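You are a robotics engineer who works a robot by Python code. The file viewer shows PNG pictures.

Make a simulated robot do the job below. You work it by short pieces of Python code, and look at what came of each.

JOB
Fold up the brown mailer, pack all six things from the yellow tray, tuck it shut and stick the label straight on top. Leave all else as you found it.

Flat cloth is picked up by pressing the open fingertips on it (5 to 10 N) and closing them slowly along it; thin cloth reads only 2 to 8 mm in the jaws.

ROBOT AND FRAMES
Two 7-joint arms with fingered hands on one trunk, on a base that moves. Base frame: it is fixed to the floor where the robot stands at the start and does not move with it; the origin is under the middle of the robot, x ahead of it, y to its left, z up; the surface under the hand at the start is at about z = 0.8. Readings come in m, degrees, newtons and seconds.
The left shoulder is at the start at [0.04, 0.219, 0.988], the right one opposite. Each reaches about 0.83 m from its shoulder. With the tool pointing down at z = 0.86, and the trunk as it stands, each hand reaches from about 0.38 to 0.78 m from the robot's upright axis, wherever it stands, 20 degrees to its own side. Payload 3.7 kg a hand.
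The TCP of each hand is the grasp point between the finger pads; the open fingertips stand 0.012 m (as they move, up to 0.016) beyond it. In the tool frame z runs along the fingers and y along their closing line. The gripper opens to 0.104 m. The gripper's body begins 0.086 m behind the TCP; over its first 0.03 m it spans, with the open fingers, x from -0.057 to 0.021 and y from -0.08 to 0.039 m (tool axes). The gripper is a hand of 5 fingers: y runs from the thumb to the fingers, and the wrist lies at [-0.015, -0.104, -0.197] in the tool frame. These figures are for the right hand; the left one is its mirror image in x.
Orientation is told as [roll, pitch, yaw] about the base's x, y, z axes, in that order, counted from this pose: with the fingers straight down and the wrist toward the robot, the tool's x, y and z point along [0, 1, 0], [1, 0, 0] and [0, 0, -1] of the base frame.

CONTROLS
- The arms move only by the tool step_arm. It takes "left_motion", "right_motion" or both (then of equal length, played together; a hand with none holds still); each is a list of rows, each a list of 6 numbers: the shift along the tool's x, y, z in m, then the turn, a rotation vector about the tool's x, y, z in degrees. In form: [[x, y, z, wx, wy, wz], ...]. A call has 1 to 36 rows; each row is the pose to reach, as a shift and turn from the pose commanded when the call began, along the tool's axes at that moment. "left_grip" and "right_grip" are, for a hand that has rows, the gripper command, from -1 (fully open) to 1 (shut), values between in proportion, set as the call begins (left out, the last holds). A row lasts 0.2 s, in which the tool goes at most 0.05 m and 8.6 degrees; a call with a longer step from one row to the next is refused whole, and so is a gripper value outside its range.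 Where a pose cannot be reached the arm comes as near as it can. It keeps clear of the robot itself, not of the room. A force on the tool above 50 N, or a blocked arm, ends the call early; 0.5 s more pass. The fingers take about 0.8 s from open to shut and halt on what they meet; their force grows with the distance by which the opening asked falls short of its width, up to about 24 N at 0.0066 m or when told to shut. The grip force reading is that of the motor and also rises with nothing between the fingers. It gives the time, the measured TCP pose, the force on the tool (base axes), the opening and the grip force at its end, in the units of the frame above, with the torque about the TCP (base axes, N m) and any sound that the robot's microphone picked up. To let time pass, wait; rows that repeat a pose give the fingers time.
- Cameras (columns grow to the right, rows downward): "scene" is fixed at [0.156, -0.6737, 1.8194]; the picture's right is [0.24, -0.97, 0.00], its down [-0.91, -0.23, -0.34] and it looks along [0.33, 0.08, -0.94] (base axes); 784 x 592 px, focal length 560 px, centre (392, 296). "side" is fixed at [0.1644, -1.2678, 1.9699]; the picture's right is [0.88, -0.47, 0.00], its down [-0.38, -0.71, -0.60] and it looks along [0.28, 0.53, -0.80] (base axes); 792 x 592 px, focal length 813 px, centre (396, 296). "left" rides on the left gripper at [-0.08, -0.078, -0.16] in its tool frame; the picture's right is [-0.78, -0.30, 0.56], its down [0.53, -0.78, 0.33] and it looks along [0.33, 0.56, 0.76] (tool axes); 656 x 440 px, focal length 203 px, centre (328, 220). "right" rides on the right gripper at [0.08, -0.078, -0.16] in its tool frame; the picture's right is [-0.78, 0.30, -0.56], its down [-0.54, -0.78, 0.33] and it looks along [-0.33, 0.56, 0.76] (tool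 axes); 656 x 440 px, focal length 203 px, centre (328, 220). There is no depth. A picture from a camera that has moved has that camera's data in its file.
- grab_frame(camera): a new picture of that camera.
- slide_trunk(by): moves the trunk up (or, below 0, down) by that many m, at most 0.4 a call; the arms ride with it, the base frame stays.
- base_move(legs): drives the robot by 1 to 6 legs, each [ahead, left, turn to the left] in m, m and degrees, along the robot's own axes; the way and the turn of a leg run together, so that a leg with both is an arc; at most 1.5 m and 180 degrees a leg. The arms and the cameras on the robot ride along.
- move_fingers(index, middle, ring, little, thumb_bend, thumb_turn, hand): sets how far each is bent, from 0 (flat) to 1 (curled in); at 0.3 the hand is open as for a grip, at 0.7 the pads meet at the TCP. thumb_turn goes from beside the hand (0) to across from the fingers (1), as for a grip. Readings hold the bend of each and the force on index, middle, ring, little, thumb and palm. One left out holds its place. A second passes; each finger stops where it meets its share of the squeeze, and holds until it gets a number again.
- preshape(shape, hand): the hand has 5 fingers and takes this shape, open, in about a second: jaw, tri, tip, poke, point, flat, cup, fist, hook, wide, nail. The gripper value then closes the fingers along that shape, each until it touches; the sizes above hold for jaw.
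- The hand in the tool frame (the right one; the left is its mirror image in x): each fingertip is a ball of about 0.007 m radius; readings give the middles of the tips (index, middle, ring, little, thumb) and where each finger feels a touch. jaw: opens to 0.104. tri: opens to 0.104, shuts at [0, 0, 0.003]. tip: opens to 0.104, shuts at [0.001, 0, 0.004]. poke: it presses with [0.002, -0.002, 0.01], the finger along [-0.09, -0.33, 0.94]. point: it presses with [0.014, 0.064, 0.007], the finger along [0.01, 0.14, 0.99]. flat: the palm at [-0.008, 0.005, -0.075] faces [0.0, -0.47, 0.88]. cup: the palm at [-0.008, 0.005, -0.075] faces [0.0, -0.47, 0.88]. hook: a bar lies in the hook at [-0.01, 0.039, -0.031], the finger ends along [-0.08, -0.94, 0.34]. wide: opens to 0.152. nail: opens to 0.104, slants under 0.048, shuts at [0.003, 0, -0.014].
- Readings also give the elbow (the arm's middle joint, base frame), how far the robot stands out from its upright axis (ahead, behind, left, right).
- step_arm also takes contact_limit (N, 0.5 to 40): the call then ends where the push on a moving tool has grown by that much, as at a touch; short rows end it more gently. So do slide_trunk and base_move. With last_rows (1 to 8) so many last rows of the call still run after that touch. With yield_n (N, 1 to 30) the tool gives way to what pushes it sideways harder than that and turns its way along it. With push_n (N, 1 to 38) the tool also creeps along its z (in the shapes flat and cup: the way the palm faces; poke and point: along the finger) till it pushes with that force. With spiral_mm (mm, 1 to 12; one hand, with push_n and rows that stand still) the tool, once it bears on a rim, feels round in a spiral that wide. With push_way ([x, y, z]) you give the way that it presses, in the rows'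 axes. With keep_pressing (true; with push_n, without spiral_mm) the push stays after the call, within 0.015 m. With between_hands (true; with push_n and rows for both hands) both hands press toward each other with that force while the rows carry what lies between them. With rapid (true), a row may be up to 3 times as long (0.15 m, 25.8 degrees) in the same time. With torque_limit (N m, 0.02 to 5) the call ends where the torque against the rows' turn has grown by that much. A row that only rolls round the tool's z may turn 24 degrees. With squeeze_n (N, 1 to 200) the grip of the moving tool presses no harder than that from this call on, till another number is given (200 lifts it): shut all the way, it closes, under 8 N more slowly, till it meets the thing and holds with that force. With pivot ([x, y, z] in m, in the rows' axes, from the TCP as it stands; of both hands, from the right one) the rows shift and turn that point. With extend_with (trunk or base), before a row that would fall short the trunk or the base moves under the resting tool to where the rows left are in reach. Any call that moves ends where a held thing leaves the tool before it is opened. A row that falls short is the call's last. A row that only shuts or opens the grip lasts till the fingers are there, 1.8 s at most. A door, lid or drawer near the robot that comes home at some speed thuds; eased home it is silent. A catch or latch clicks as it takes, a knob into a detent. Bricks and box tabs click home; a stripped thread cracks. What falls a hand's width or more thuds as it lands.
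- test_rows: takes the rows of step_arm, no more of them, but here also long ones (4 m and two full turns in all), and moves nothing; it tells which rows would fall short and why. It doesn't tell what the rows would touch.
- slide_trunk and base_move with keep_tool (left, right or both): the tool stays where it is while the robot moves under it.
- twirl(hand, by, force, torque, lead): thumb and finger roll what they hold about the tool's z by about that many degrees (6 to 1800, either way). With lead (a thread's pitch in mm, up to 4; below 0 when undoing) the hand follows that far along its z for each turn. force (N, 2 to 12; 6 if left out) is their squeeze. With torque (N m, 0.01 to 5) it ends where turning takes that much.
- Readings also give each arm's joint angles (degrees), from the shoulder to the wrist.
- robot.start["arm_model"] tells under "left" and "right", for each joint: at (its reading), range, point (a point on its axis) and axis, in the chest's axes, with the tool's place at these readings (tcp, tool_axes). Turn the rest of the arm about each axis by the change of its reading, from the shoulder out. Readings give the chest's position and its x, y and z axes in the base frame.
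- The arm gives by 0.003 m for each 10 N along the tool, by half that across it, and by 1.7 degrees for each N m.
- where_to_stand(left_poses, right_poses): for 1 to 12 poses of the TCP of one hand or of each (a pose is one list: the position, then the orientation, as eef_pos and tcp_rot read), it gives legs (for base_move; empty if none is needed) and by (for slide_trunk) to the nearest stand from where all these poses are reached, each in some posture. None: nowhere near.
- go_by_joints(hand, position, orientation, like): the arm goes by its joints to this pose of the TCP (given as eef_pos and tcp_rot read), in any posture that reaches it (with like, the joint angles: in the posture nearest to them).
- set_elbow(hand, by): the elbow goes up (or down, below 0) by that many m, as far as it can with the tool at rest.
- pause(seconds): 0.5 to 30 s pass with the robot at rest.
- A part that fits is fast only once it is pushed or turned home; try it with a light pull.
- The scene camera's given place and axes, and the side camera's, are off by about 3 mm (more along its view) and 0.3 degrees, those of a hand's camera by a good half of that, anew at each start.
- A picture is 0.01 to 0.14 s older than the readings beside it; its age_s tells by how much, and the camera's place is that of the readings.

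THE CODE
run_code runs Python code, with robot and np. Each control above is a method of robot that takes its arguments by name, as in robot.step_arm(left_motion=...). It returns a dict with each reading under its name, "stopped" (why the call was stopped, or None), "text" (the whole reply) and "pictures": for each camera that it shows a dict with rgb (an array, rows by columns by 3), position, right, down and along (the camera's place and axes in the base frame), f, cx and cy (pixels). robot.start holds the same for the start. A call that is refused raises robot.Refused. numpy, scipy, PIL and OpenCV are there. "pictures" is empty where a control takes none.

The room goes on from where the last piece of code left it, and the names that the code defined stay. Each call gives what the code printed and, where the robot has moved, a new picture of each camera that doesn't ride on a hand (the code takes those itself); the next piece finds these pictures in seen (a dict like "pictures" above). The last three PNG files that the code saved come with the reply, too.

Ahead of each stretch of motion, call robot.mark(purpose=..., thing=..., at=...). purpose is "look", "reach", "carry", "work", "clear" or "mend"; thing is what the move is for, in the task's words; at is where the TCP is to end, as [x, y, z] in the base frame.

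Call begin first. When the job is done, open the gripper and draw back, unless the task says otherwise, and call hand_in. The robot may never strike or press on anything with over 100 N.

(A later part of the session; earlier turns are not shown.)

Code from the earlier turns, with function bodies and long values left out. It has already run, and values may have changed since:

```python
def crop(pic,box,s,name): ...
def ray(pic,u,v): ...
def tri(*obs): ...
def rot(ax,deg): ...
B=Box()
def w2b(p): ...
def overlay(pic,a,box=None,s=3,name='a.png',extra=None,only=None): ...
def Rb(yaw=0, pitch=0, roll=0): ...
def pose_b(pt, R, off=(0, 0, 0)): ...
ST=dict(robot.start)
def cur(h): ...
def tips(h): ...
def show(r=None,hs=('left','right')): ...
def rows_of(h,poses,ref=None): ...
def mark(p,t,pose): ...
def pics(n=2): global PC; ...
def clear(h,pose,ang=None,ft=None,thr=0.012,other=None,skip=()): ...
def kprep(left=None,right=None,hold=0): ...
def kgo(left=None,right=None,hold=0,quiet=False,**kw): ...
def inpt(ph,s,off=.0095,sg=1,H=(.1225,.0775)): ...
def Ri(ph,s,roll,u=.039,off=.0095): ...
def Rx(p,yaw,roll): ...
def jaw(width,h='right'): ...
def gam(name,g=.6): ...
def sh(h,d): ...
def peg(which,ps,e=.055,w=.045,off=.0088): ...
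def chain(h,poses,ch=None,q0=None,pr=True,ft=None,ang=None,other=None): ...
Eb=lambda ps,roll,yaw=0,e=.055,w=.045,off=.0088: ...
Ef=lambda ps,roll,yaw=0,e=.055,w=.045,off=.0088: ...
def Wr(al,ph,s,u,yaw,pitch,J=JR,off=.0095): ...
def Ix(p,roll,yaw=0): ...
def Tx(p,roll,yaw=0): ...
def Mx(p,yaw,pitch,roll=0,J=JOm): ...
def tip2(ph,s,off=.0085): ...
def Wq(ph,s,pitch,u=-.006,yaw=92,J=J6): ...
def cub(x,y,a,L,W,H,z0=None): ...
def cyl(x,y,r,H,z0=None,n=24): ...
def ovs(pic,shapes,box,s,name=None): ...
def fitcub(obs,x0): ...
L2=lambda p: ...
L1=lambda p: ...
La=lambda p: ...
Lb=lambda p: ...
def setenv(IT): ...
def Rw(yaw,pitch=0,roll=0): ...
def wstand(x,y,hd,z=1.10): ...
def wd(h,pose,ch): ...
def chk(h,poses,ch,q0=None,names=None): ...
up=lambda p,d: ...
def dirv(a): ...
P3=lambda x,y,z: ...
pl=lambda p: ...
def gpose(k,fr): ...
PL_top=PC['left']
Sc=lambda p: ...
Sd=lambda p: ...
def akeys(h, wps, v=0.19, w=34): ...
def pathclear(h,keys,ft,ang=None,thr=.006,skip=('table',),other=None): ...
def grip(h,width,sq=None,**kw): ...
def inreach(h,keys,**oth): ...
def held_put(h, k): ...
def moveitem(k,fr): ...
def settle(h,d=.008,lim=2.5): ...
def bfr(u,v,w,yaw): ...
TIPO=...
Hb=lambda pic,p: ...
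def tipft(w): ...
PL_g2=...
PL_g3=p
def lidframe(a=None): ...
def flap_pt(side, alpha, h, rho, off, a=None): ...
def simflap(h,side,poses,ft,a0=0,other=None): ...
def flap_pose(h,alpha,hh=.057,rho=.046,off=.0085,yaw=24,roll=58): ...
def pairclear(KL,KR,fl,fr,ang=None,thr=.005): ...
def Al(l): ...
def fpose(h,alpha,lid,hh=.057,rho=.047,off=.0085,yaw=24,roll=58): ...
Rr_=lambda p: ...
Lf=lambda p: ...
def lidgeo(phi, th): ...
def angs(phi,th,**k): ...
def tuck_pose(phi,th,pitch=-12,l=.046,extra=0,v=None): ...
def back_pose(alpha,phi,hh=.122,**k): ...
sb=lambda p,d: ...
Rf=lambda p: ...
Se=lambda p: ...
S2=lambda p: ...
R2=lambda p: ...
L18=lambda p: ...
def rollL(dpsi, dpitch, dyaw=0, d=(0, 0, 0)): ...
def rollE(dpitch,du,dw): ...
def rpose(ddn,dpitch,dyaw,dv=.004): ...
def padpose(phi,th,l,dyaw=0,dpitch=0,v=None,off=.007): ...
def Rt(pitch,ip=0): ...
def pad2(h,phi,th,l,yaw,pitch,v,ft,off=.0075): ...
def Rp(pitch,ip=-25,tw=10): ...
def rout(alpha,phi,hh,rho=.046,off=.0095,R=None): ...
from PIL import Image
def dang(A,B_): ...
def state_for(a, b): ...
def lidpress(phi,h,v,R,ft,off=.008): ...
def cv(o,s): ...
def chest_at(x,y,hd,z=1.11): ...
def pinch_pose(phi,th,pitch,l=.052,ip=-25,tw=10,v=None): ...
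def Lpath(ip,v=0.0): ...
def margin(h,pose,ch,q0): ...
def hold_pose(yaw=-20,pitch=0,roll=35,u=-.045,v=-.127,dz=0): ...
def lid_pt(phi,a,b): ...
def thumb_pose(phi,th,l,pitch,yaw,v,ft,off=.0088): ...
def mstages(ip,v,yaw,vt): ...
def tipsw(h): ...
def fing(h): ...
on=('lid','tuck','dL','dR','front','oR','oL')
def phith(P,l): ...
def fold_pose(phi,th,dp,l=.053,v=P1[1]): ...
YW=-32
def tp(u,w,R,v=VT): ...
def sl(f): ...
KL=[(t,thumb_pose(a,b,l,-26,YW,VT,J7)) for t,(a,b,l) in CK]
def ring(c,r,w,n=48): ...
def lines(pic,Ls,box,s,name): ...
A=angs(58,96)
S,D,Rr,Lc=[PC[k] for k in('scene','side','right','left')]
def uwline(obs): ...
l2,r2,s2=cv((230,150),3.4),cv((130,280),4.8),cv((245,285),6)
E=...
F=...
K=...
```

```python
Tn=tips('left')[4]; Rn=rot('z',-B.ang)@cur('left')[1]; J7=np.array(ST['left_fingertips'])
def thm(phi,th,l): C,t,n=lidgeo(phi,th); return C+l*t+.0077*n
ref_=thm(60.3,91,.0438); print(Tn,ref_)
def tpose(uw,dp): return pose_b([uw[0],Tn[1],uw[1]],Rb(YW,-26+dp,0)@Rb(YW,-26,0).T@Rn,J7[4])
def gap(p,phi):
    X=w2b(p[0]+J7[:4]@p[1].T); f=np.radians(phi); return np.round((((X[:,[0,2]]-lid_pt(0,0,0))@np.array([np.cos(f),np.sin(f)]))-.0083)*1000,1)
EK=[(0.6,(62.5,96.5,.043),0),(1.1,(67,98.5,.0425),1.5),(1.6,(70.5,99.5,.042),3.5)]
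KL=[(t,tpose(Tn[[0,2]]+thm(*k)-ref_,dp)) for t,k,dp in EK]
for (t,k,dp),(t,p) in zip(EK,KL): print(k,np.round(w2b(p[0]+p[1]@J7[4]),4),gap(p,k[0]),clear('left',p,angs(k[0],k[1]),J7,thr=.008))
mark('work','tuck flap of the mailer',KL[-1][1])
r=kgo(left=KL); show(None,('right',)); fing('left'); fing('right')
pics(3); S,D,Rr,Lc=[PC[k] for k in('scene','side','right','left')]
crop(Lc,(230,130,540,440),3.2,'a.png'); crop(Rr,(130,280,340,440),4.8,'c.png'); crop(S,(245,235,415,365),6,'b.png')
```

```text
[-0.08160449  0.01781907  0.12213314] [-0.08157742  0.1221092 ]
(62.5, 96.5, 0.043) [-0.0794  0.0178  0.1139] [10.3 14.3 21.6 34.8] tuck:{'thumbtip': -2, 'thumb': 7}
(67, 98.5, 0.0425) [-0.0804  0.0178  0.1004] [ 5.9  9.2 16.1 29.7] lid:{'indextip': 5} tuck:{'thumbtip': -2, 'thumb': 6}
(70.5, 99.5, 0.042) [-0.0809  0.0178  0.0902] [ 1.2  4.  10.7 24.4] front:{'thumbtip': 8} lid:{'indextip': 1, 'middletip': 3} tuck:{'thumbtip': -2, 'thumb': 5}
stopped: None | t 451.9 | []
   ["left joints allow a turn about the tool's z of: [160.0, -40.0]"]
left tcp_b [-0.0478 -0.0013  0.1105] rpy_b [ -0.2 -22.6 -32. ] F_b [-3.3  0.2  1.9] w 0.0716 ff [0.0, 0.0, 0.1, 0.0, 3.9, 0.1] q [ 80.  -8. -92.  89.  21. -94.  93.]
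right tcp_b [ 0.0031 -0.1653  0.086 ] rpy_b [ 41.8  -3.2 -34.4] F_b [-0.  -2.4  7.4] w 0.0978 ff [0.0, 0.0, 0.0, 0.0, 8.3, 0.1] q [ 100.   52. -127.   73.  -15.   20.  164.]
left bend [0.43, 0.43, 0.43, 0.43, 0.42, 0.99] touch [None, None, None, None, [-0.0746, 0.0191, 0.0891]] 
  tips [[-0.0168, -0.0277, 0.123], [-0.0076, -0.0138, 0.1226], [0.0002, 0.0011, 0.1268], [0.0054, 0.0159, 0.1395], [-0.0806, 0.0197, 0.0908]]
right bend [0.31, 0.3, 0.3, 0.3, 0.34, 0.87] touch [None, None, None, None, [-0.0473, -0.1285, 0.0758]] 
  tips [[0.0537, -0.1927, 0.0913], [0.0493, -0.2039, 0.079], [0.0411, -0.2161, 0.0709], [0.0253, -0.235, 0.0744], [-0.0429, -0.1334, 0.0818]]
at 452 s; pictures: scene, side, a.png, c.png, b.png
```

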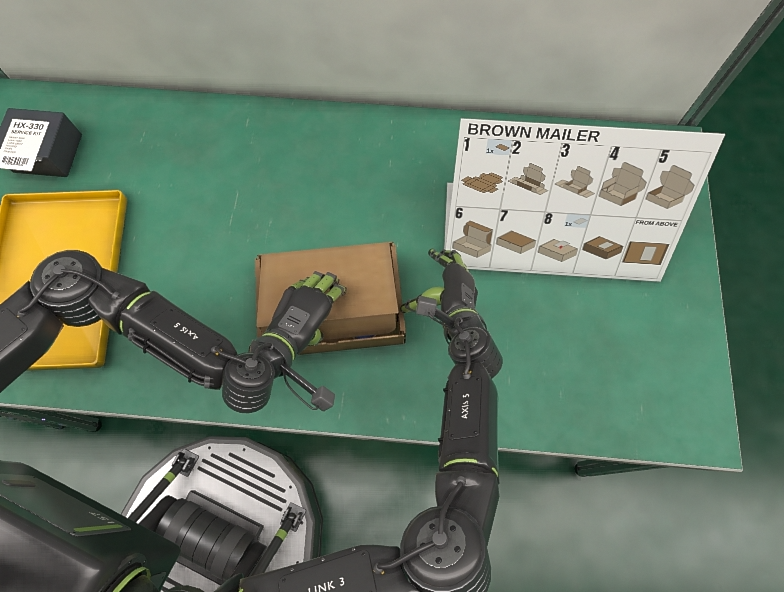

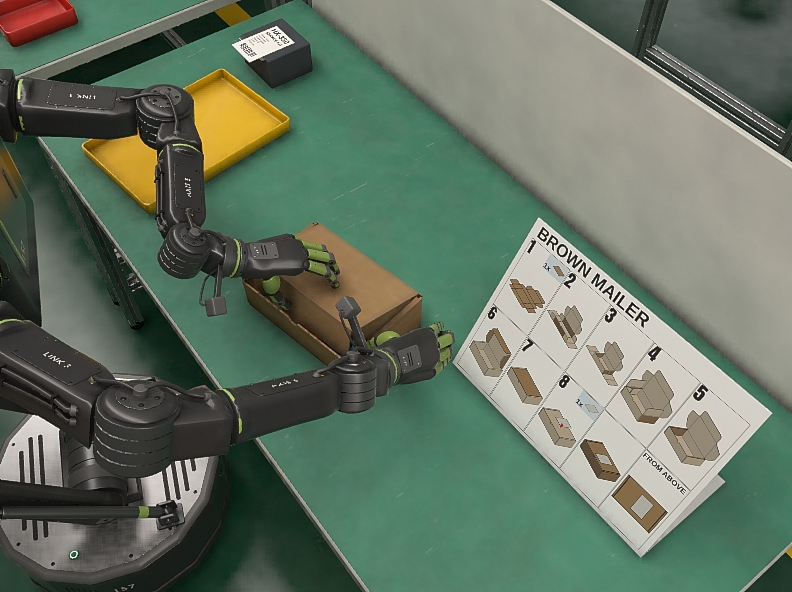

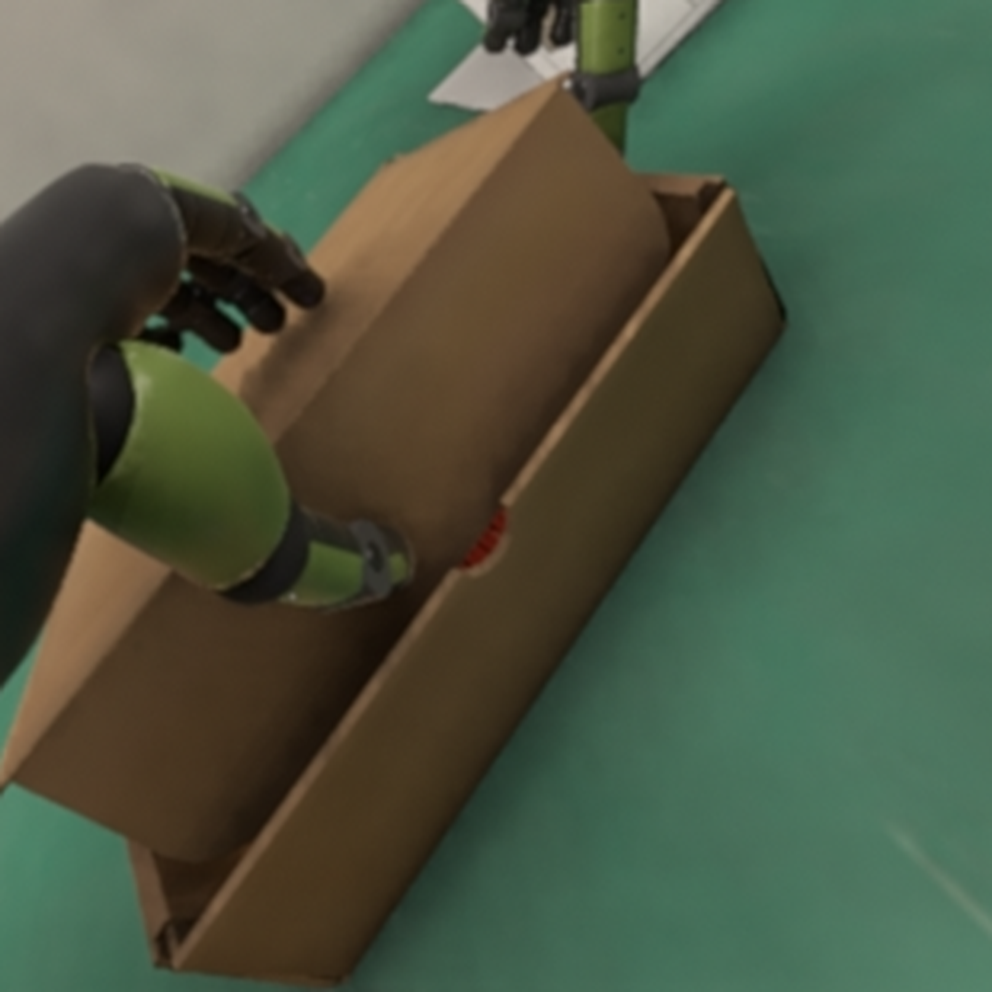

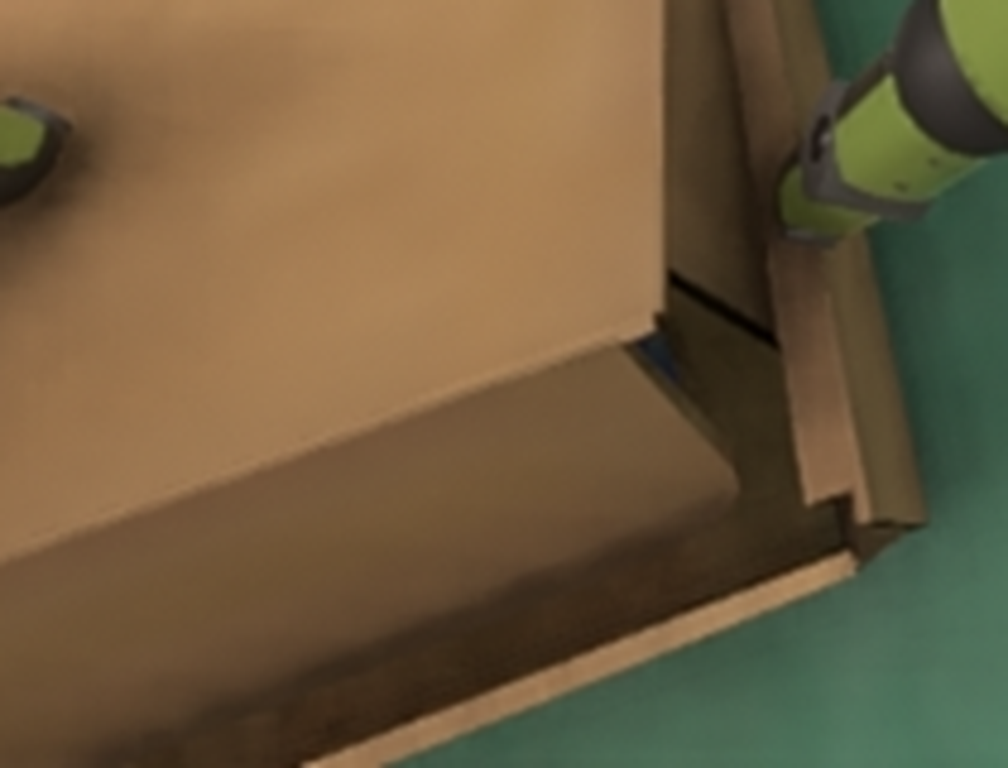

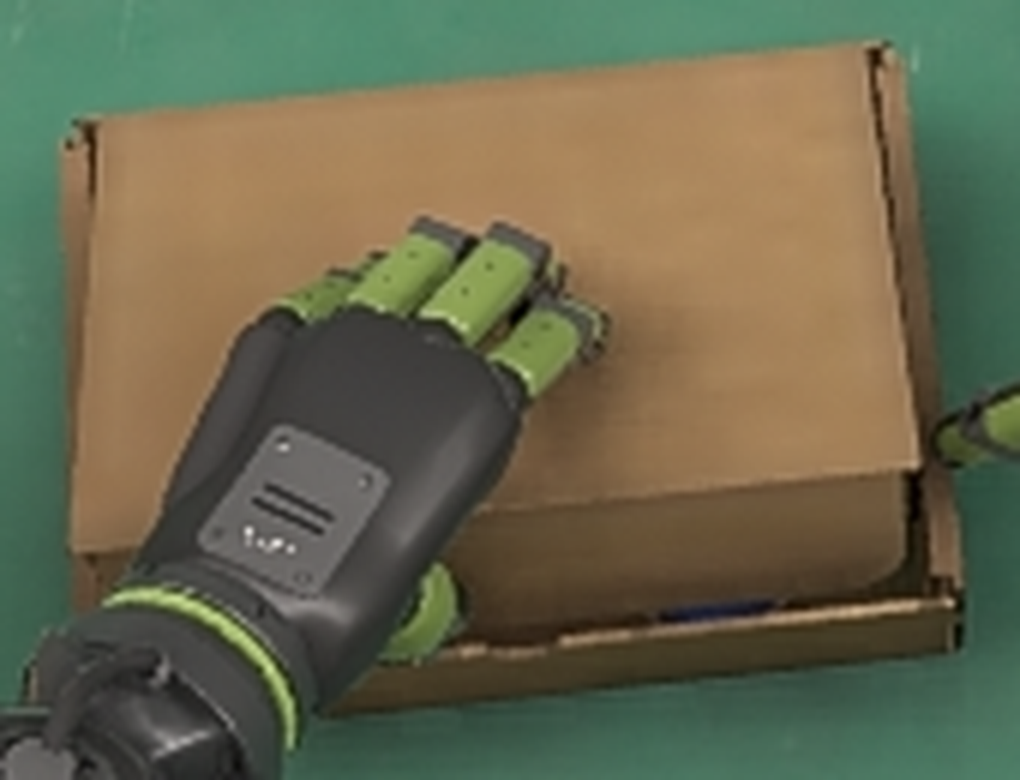

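```python
from scipy.optimize import brentq
Tn=tips('left')[4]; Rn=rot('z',-B.ang)@cur('left')[1]; J7=np.array(ST['left_fingertips'])
def tpose(uw,dp): return pose_b([uw[0],Tn[1],uw[1]],Rb(YW,-22.6+dp,0)@Rb(YW,-22.6,0).T@Rn,J7[4])
def gap(p,phi):
    X=w2b(p[0]+J7[:4]@p[1].T); f=np.radians(phi); return (((X[:,[0,2]]-lid_pt(0,0,0))@np.array([np.cos(f),np.sin(f)]))-.0083)*1000
KL=[]
for t,uw,ph in[(0.6,(-.088,.092),73.5),(1.2,(-.098,.094),80),(2.2,(-.103,.094),88.5)]:
    dp=brentq(lambda d:gap(tpose(uw,d),ph).min()+1.5,-5,40); p=tpose(uw,dp); KL.append((t,p))
    print(ph,round(dp,1),np.round(gap(p,ph),1),np.round(w2b(p[0]+p[1]@J7[0]),3),clear('left',p,angs(ph,93),J7,thr=.008))
pa=kprep(KL); r=robot.test_rows(left_motion=rows_of('left',pa['left'])); assert 'every row is in reach' in r['text'],r['text']
mark('work','lid of the mailer',KL[-1][1])
r=kgo(left=KL); show(None,('right',)); fing('left'); fing('right')
pics(3); S,D,Rr,Lc=[PC[k] for k in('scene','side','right','left')]
crop(Lc,(230,130,540,440),3.2,'a.png'); crop(Rr,(100,200,340,440),4,'c.png'); crop(D,(230,200,440,380),4.6,'b.png')
```

```text
73.5 6.3 [-1.5  0.7  7.2 21.5] [-0.022 -0.029  0.115] front:{'thumbtip': 7} lid:{'indextip': -2, 'middletip': 0, 'ringtip': 7} tuck:{'thumbtip': 3}
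80 16.0 [-1.5 -0.4  5.5 19.9] [-0.029 -0.031  0.103] lid:{'indextip': -2, 'middletip': -1, 'ringtip': 5}
88.5 27.6 [-1.2 -1.5  3.1 16.3] [-0.034 -0.031  0.086] lid:{'middletip': -2, 'indextip': -2, 'ringtip': 3}
stopped: None | t 454.8 | []
   ["left joints allow a turn about the tool's z of: [110.0, -30.0]"]
left tcp_b [-0.0646 -0.0051  0.0919] rpy_b [ -0.1   4.9 -31.9] F_b [0.4 0.4 1. ] w 0.0716 ff [1.6, 0.7, 0.0, 0.0, 0.0, 0.0] q [ 83. -11. -84.  72.  50. -89.  80.]
right tcp_b [ 0.0029 -0.1653  0.0841] rpy_b [ 41.9  -3.4 -34.4] F_b [-1.2 -4.5  8.9] w 0.1029 ff [0.0, 0.1, 0.0, 0.2, 9.2, 0.0] q [ 100.   52. -127.   73.  -15.   20.  164.]
left bend [0.44, 0.43, 0.43, 0.43, 0.42, 0.99] touch [[-0.0334, -0.0358, 0.0771], [-0.0268, -0.0206, 0.076], None, None, None] 
  tips [[-0.0335, -0.0317, 0.0843], [-0.0235, -0.0181, 0.0838], [-0.0139, -0.0043, 0.0882], [-0.0035, 0.0072, 0.1011], [-0.101, 0.0178, 0.093]]
right bend [0.31, 0.3, 0.3, 0.3, 0.33, 0.88] touch [None, None, None, None, [-0.0493, -0.1275, 0.0749]] 
  tips [[0.0534, -0.1927, 0.0896], [0.0491, -0.2039, 0.0773], [0.0409, -0.2162, 0.0691], [0.0251, -0.235, 0.0726], [-0.0423, -0.1318, 0.0806]]
at 455 s; pictures: scene, side, a.png, c.png, b.png
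```

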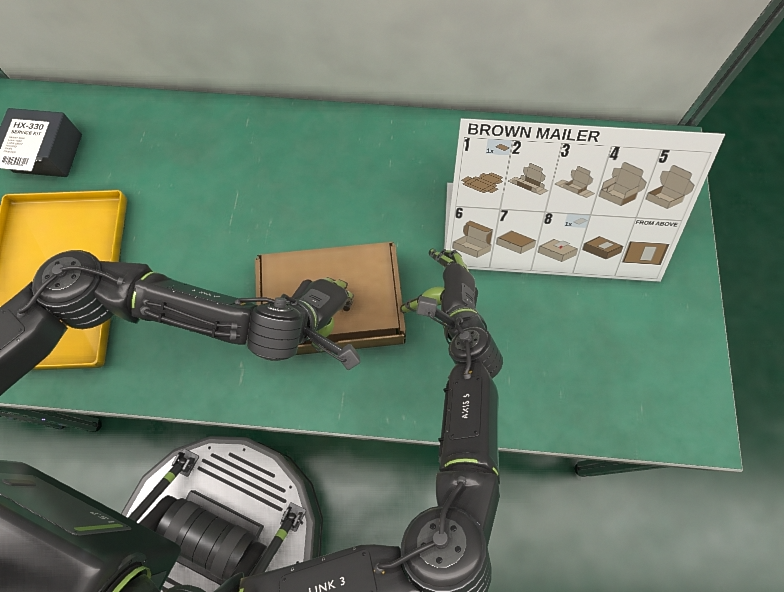

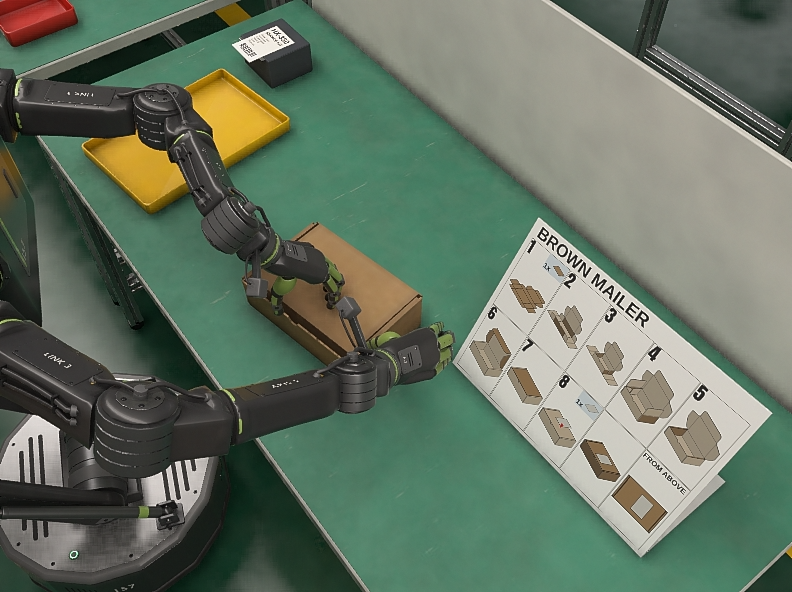

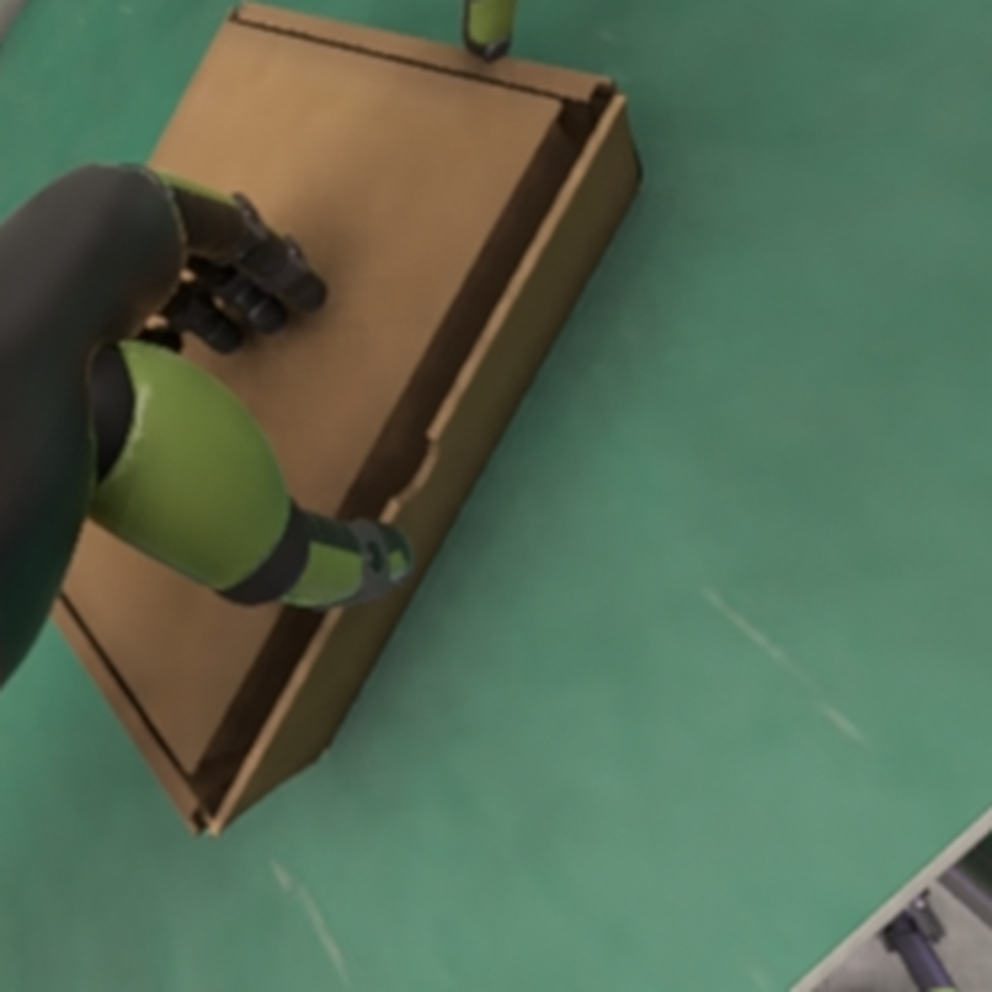

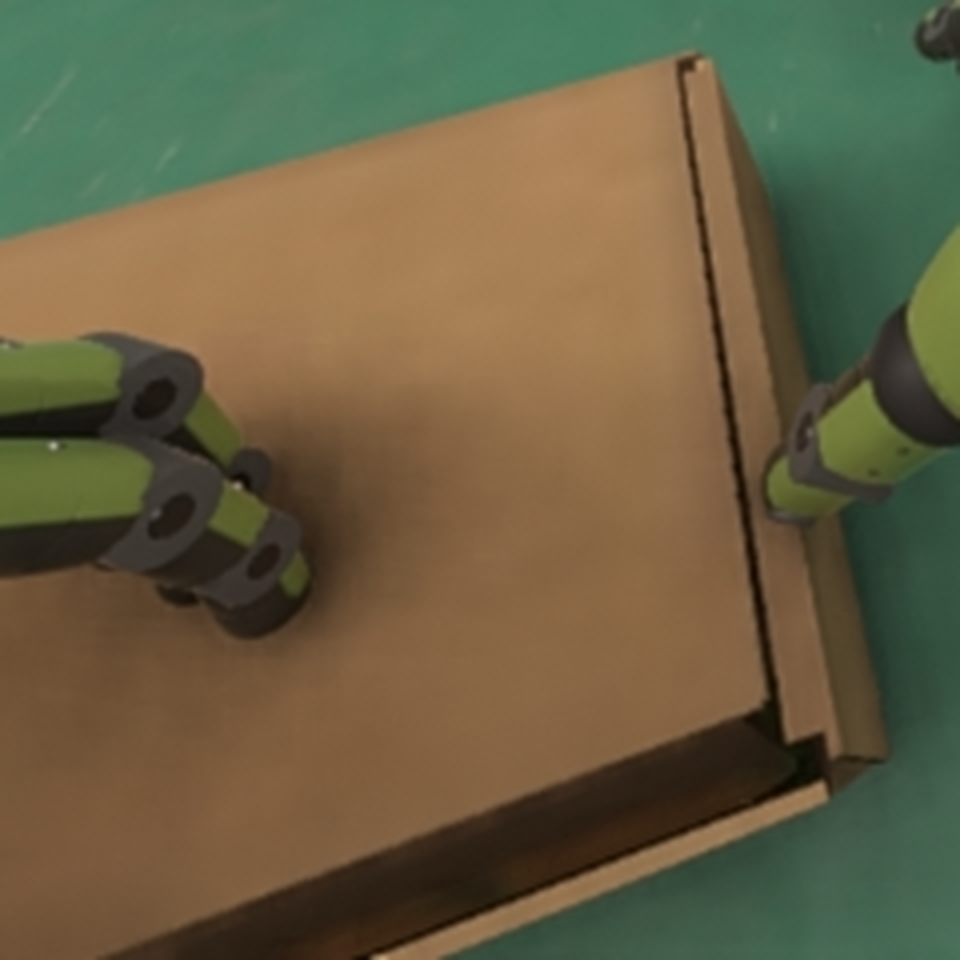

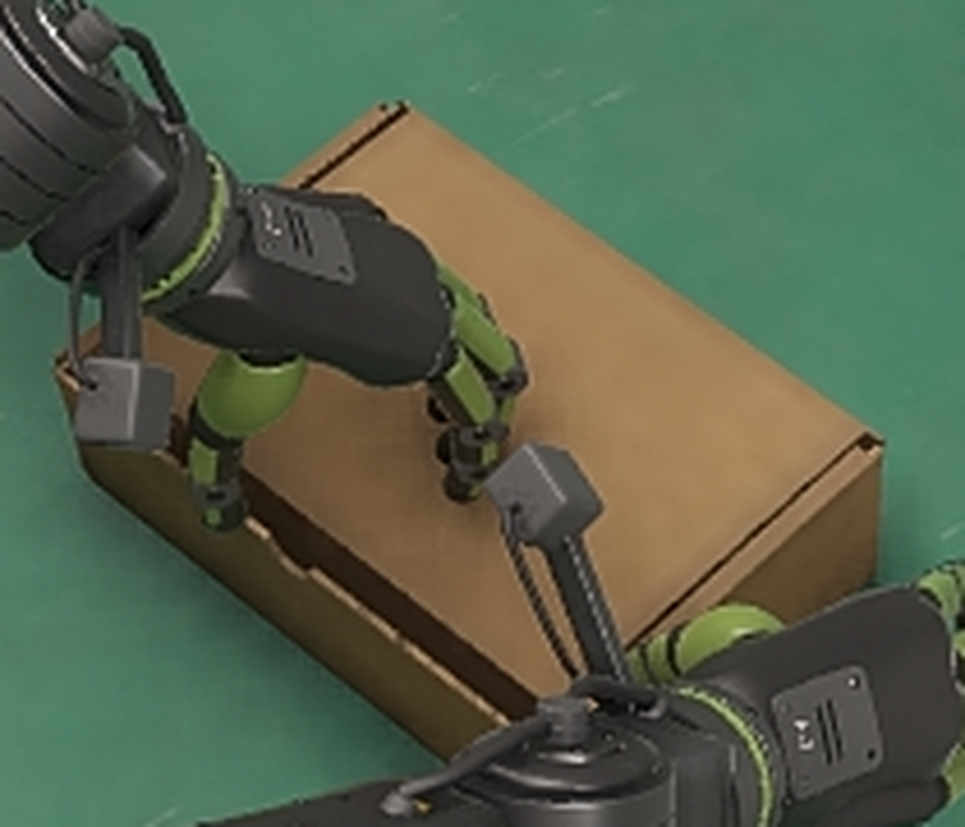

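```python
mark('work','lid of the mailer',sh('left',(0,0,-.0035)))
r=kgo(left=[(0.6,sh('left',(0,0,-.0035)))]); fing('left')
Lup=sh('left',(0,.01,.05)); Rup=sh('right',(0,-.005,.05))
mark('clear','lid of the mailer',Lup)
r=kgo(left=[(0.5,sh('left',(0,0,.012))),(1.0,Lup)],right=[(0.3,cur('right')),(1.0,Rup)])
pics(3); S,D,Rr,Lc=[PC[k] for k in('scene','side','right','left')]
crop(Lc,(230,130,540,440),3.2,'a.png'); crop(Rr,(100,200,340,440),4,'c.png'); crop(D,(230,200,440,380),4.6,'b.png')
print(TIPO, tipft(0.0), tipft(.03))
```

```text
stopped: None | t 455.9 | []
   ["left joints allow a turn about the tool's z of: [110.0, -30.0]"]
left tcp_b [-0.0639 -0.0038  0.0889] rpy_b [ -0.1   4.8 -32. ] F_b [-0.5 -0.6  2.3] w 0.0721 ff [0.0, 2.4, 0.0, 0.1, 0.0, 0.1] q [ 83. -11. -84.  72.  49. -89.  80.]
left bend [0.43, 0.43, 0.43, 0.43, 0.42, 0.99] touch [None, [-0.0245, -0.0171, 0.0726], None, None, None] 
  tips [[-0.0321, -0.0308, 0.0811], [-0.0228, -0.0169, 0.0809], [-0.0132, -0.003, 0.0853], [-0.0028, 0.0084, 0.0982], [-0.1002, 0.0192, 0.0899]]
stopped: None | t 457.4 | []
   ["left joints allow a turn about the tool's z of: [120.0, -30.0]", "right joints allow a turn about the tool's z of: [0.0, -60.0]"]
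left tcp_b [-0.0637  0.0083  0.1382] rpy_b [ -0.3   5.  -31.9] F_b [-0.2 -0.5 -0.6] w 0.0722 ff [0.0, 0.0, 0.0, 0.0, 0.1, 0.2] q [ 91.  -9. -85.  75.  58. -90.  82.]
right tcp_b [ 0.0025 -0.1678  0.1305] rpy_b [ 41.9  -3.8 -34.6] F_b [-0.3 -0.8  0.3] w 0.1019 ff [0.0, 0.0, 0.0, 0.0, 0.0, 0.0] q [ 109.   53. -131.   76.  -19.   22.  171.]
[[-0.0003  0.0583  0.0007]
 [ 0.0092 -0.0027 -0.0449]
 [ 0.0251 -0.0084 -0.0499]
 [ 0.0362 -0.009  -0.0571]
 [-0.0006 -0.0585  0.0024]] [[ 0.      0.007   0.0035]
 [ 0.0092 -0.0027 -0.0449]
 [ 0.0251 -0.0084 -0.0499]
 [ 0.0362 -0.009  -0.0571]
 [ 0.     -0.007   0.003 ]] [[ 0.      0.022   0.0035]
 [ 0.0092 -0.0027 -0.0449]
 [ 0.0251 -0.0084 -0.0499]
 [ 0.0362 -0.009  -0.0571]
 [ 0.     -0.022   0.003 ]]
at 457 s; pictures: scene, side, a.png, c.png, b.png
```

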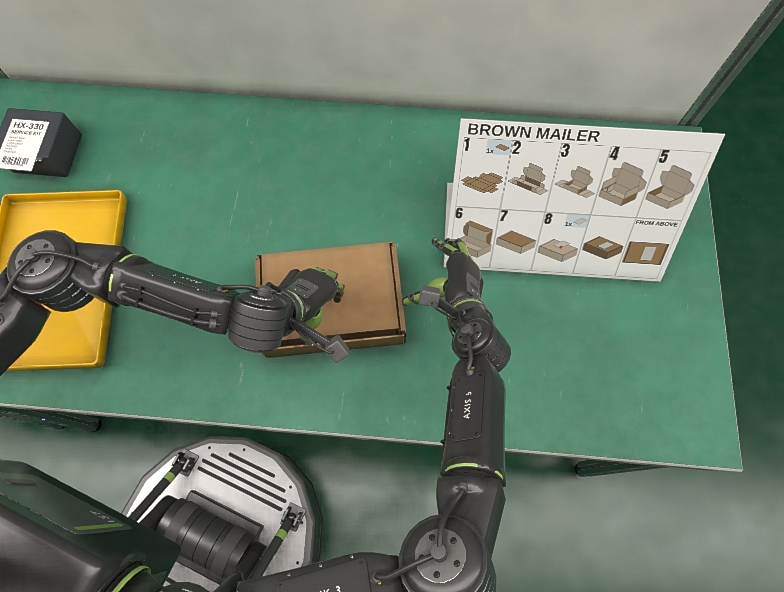

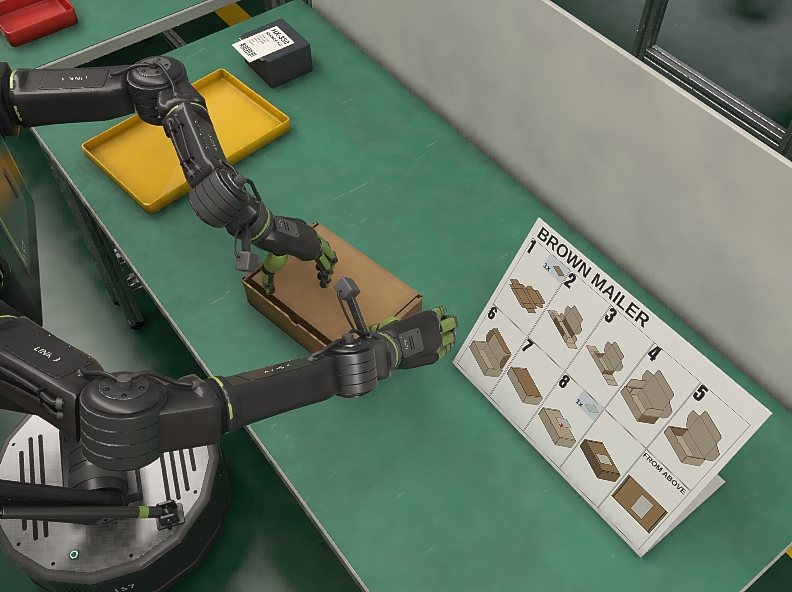

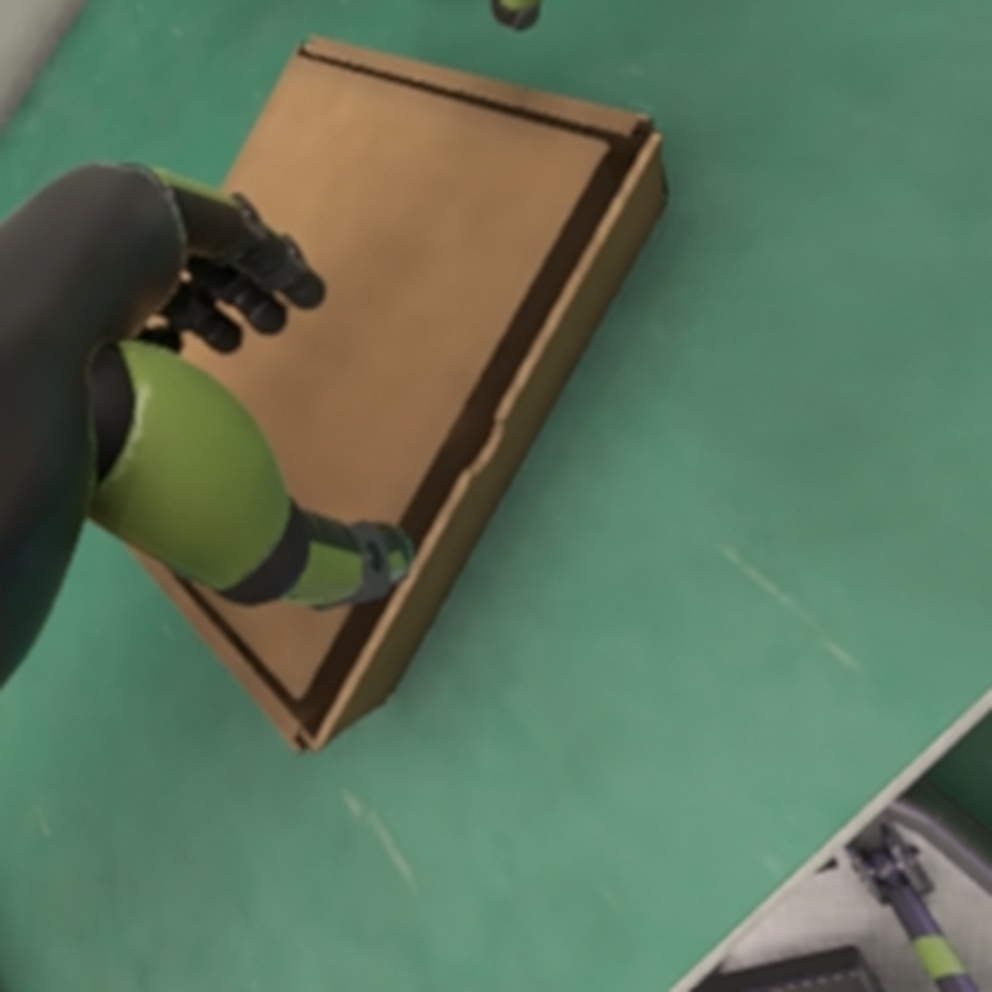

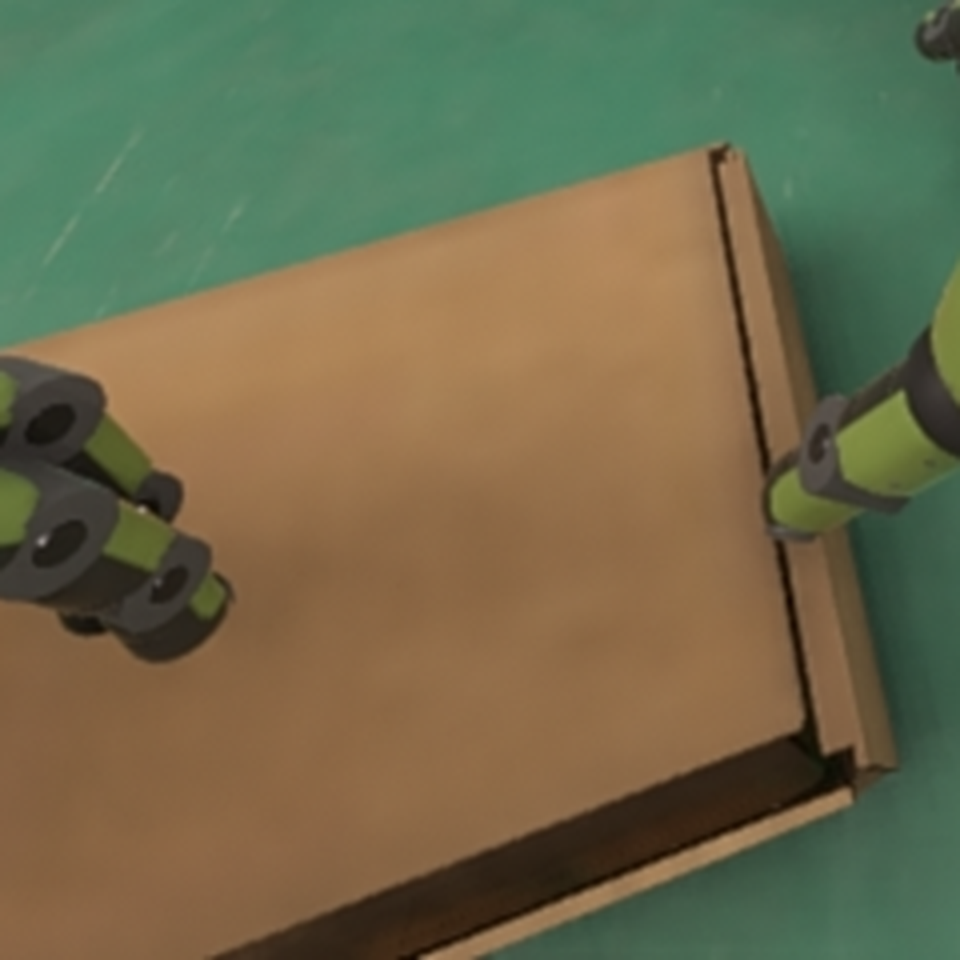

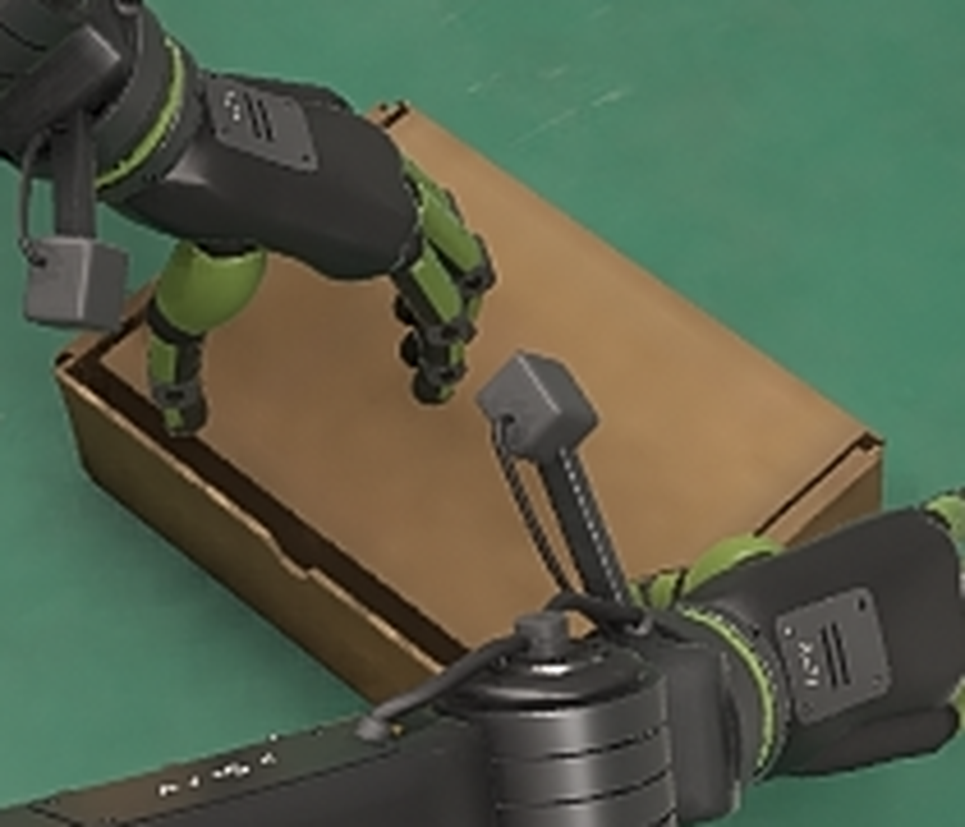

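```python
l3,r3,d3=cv((230,130),3.2),cv((100,200),4),cv((230,200),4.6)
print('lid front top edge',uwline([(Lc,l3(*p)) for p in[(608,147),(480,375),(410,500),(300,700)]]+[(Rr,r3(*p)) for p in[(800,730),(500,843),(215,957)]]+[(D,d3(*p)) for p in[(102,360),(300,522),(465,655)]]))
print('front wall inner top',uwline([(Lc,l3(*p)) for p in[(652,135),(560,300),(440,525),(312,742)]]+[(Rr,r3(*p)) for p in[(848,788),(600,885),(420,957)]]+[(D,d3(*p)) for p in[(66,366),(240,510),(440,662)]]))
pics(6); S,D=PC['scene'],PC['side']
crop(D,(222,15,312,85),11,'a.png'); crop(S,(0,100,80,180),11,'b.png')
im=[crop(PL_top,(270,335,380,440),5,'t.png'),crop(PL_g2,(275,50,385,190),5,'t.png'),crop(PL_g3,(255,40,365,180),5,'t.png')]
W=Image.new('RGB',(1650,700))
for i,x in enumerate(im): W.paste(x,(550*i,0))
W.save('c.png')
```

```text
lid front top edge (array([-0.0762,  0.0739]), array([ 0.1,  0.6,  0.8,  0.6, -0.3,  0.2, -0.3,  1. , -0.9, -1.8]))
front wall inner top (array([-0.089 ,  0.0785]), array([-0.2, -0.1, -1.6,  0.6, -0.1,  0.3,  0.2,  1. , -0.8,  0.9]))
at 457 s; pictures: b.png, t.png, c.png
```

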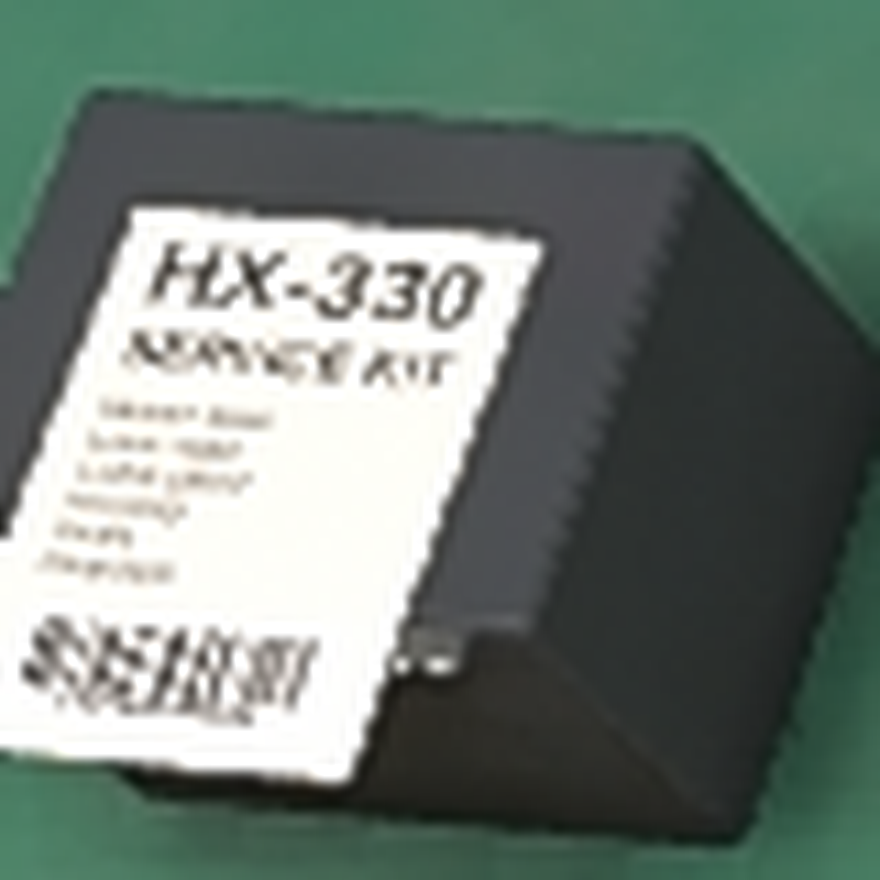

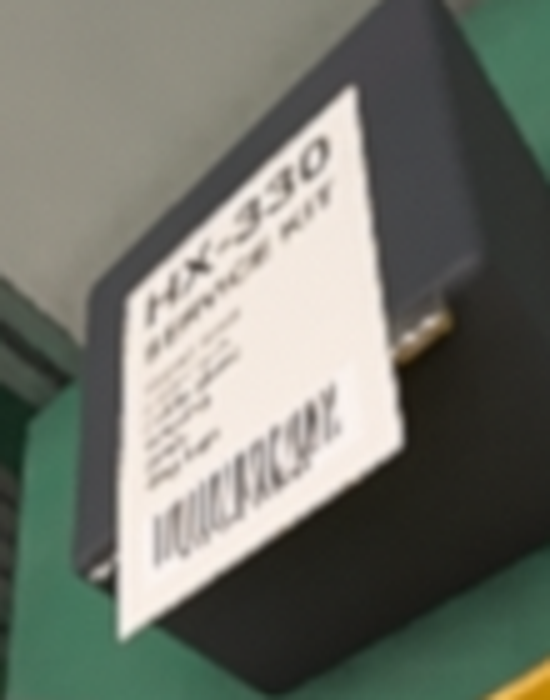

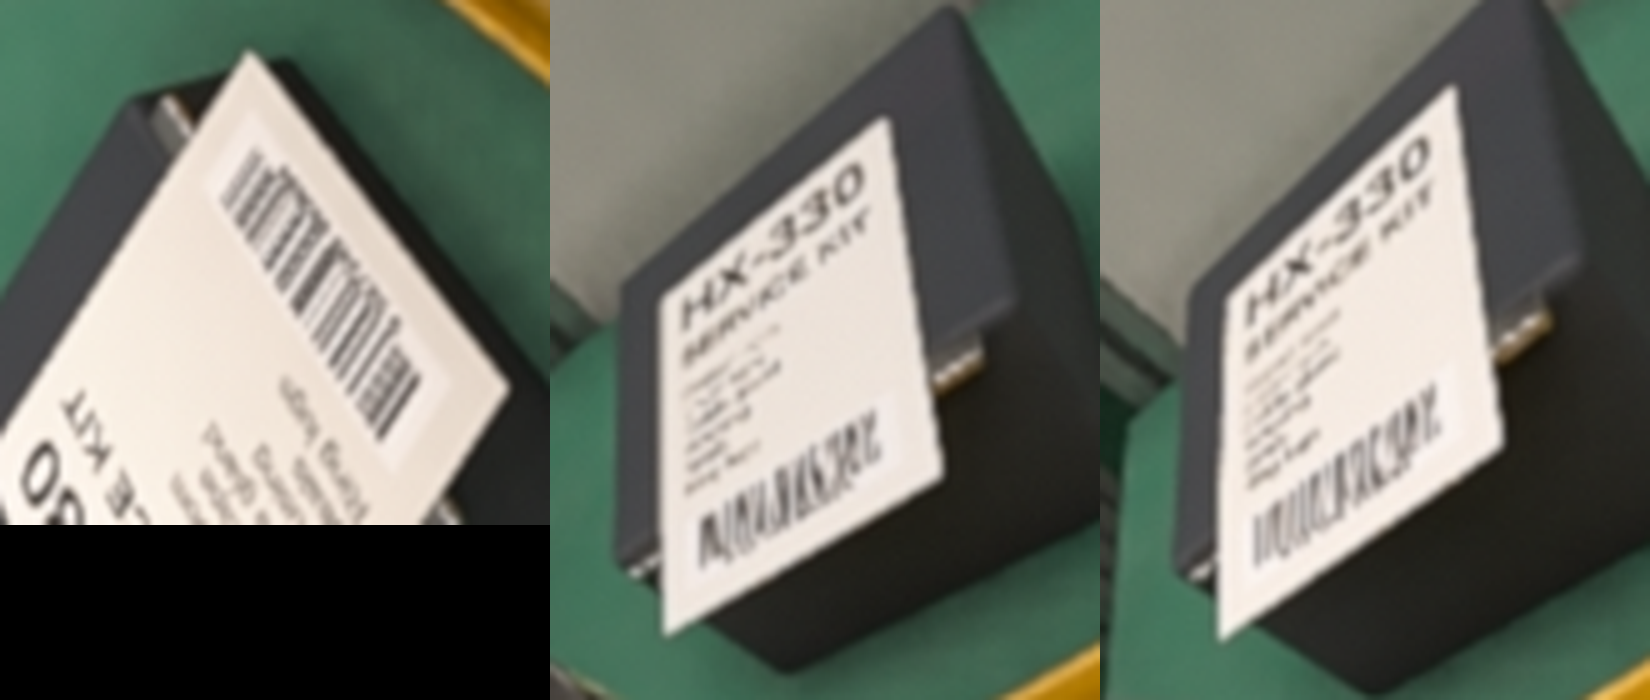

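```python
d7,s11,t5,g2,g3=cv((215,10),7),cv((0,100),11),cv((270,335),5),cv((275,50),5),cv((255,40),5)
O={'NL':[(D,d7(117,241)),(PL_top,t5(511,388)),(PL_g2,g2(115,637)),(PL_g3,g3(120,642))],
'NR':[(D,d7(243,371)),(S,s11(352,783)),(PL_top,t5(250,50)),(PL_g2,g2(393,476)),(PL_g3,g3(404,443))],
'FR':[(D,d7(561,231)),(S,s11(545,240)),(PL_g2,g2(337,117)),(PL_g3,g3(355,85))],
'FL':[(D,d7(430,110)),(S,s11(133,207)),(PL_g2,g2(112,297)),(PL_g3,g3(128,293))],
'barR':[(D,d7(331,358)),(S,s11(455,674)),(PL_top,t5(172,96)),(PL_g2,g2(432,360)),(PL_g3,g3(452,320))],
'dispNR':[(D,d7(368,365)),(S,s11(527,630)),(PL_top,t5(130,103)),(PL_g2,g2(465,303)),(PL_g3,g3(482,262))],
'dispNRbot':[(D,d7(402,548)),(S,s11(740,840)),(PL_top,t5(290,60))]}
LP={}
for k,o in O.items():
    p,e=tri(*[(pic,*uv) for pic,uv in o]); LP[k]=p; print(k,np.round(p,4),[list(x) for x in e])
ax=(LP['FR']+LP['FL']-LP['NR']-LP['NL'])/2; ay=(LP['NL']+LP['FL']-LP['NR']-LP['FR'])/2
print('len',np.linalg.norm(ax),'wid',np.linalg.norm(ay),'head',np.degrees(np.arctan2(ax[1],ax[0])),np.degrees(np.arctan2(-ay[0],ay[1])),'slope',np.degrees(ax[2]/np.linalg.norm(ax)))
N0=(LP['NR']+LP['NL'])/2; e1=ax/np.linalg.norm(ax); print(N0,'bar at',(LP['barR']-N0)@e1,'disp at',(LP['dispNR']-N0)@e1)
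```

```text
NL [0.554  0.2361 0.876 ] [[np.float64(-0.0), np.float64(0.3)], [np.float64(0.2), np.float64(0.3)], [np.float64(0.7), np.float64(-0.3)], [np.float64(-1.0), np.float64(-0.1)]]
NR [0.5659 0.1608 0.8752] [[np.float64(-0.2), np.float64(-0.4)], [np.float64(-0.1), np.float64(-0.3)], [np.float64(0.3), np.float64(0.2)], [np.float64(1.6), np.float64(-0.1)], [np.float64(0.1), np.float64(0.4)]]
FR [0.6801 0.1789 0.875 ] [[np.float64(-0.0), np.float64(-0.1)], [np.float64(0.1), np.float64(-0.1)], [np.float64(0.7), np.float64(0.0)], [np.float64(-0.6), np.float64(0.2)]]
FL [0.6668 0.2526 0.8775] [[np.float64(-0.1), np.float64(0.1)], [np.float64(0.6), np.float64(-0.0)], [np.float64(0.3), np.float64(-0.1)], [np.float64(-1.0), np.float64(0.2)]]
barR [0.5915 0.1534 0.8741] [[np.float64(-0.3), np.float64(0.3)], [np.float64(0.3), np.float64(-0.2)], [np.float64(-0.2), np.float64(0.3)], [np.float64(1.1), np.float64(-0.0)], [np.float64(-1.5), np.float64(0.1)]]
dispNR [0.6024 0.1466 0.8733] [[np.float64(0.4), np.float64(-0.1)], [np.float64(-0.4), np.float64(0.2)], [np.float64(0.4), np.float64(-0.3)], [np.float64(0.9), np.float64(0.2)], [np.float64(-0.6), np.float64(-0.5)]]
dispNRbot [0.6034 0.1469 0.802 ] [[np.float64(-0.1), np.float64(0.1)], [np.float64(0.0), np.float64(0.1)], [np.float64(-0.3), np.float64(0.3)]]
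len 0.1148258904304207 wid 0.07558883746583013 head 8.676012169736497 9.563025453230987 slope 0.32914409847256
[0.55993944 0.19845646 0.87560872] bar at 0.024356018681499326 disp at 0.03416367992556643
at 457 s; pictures: none, as the robot has not moved
```

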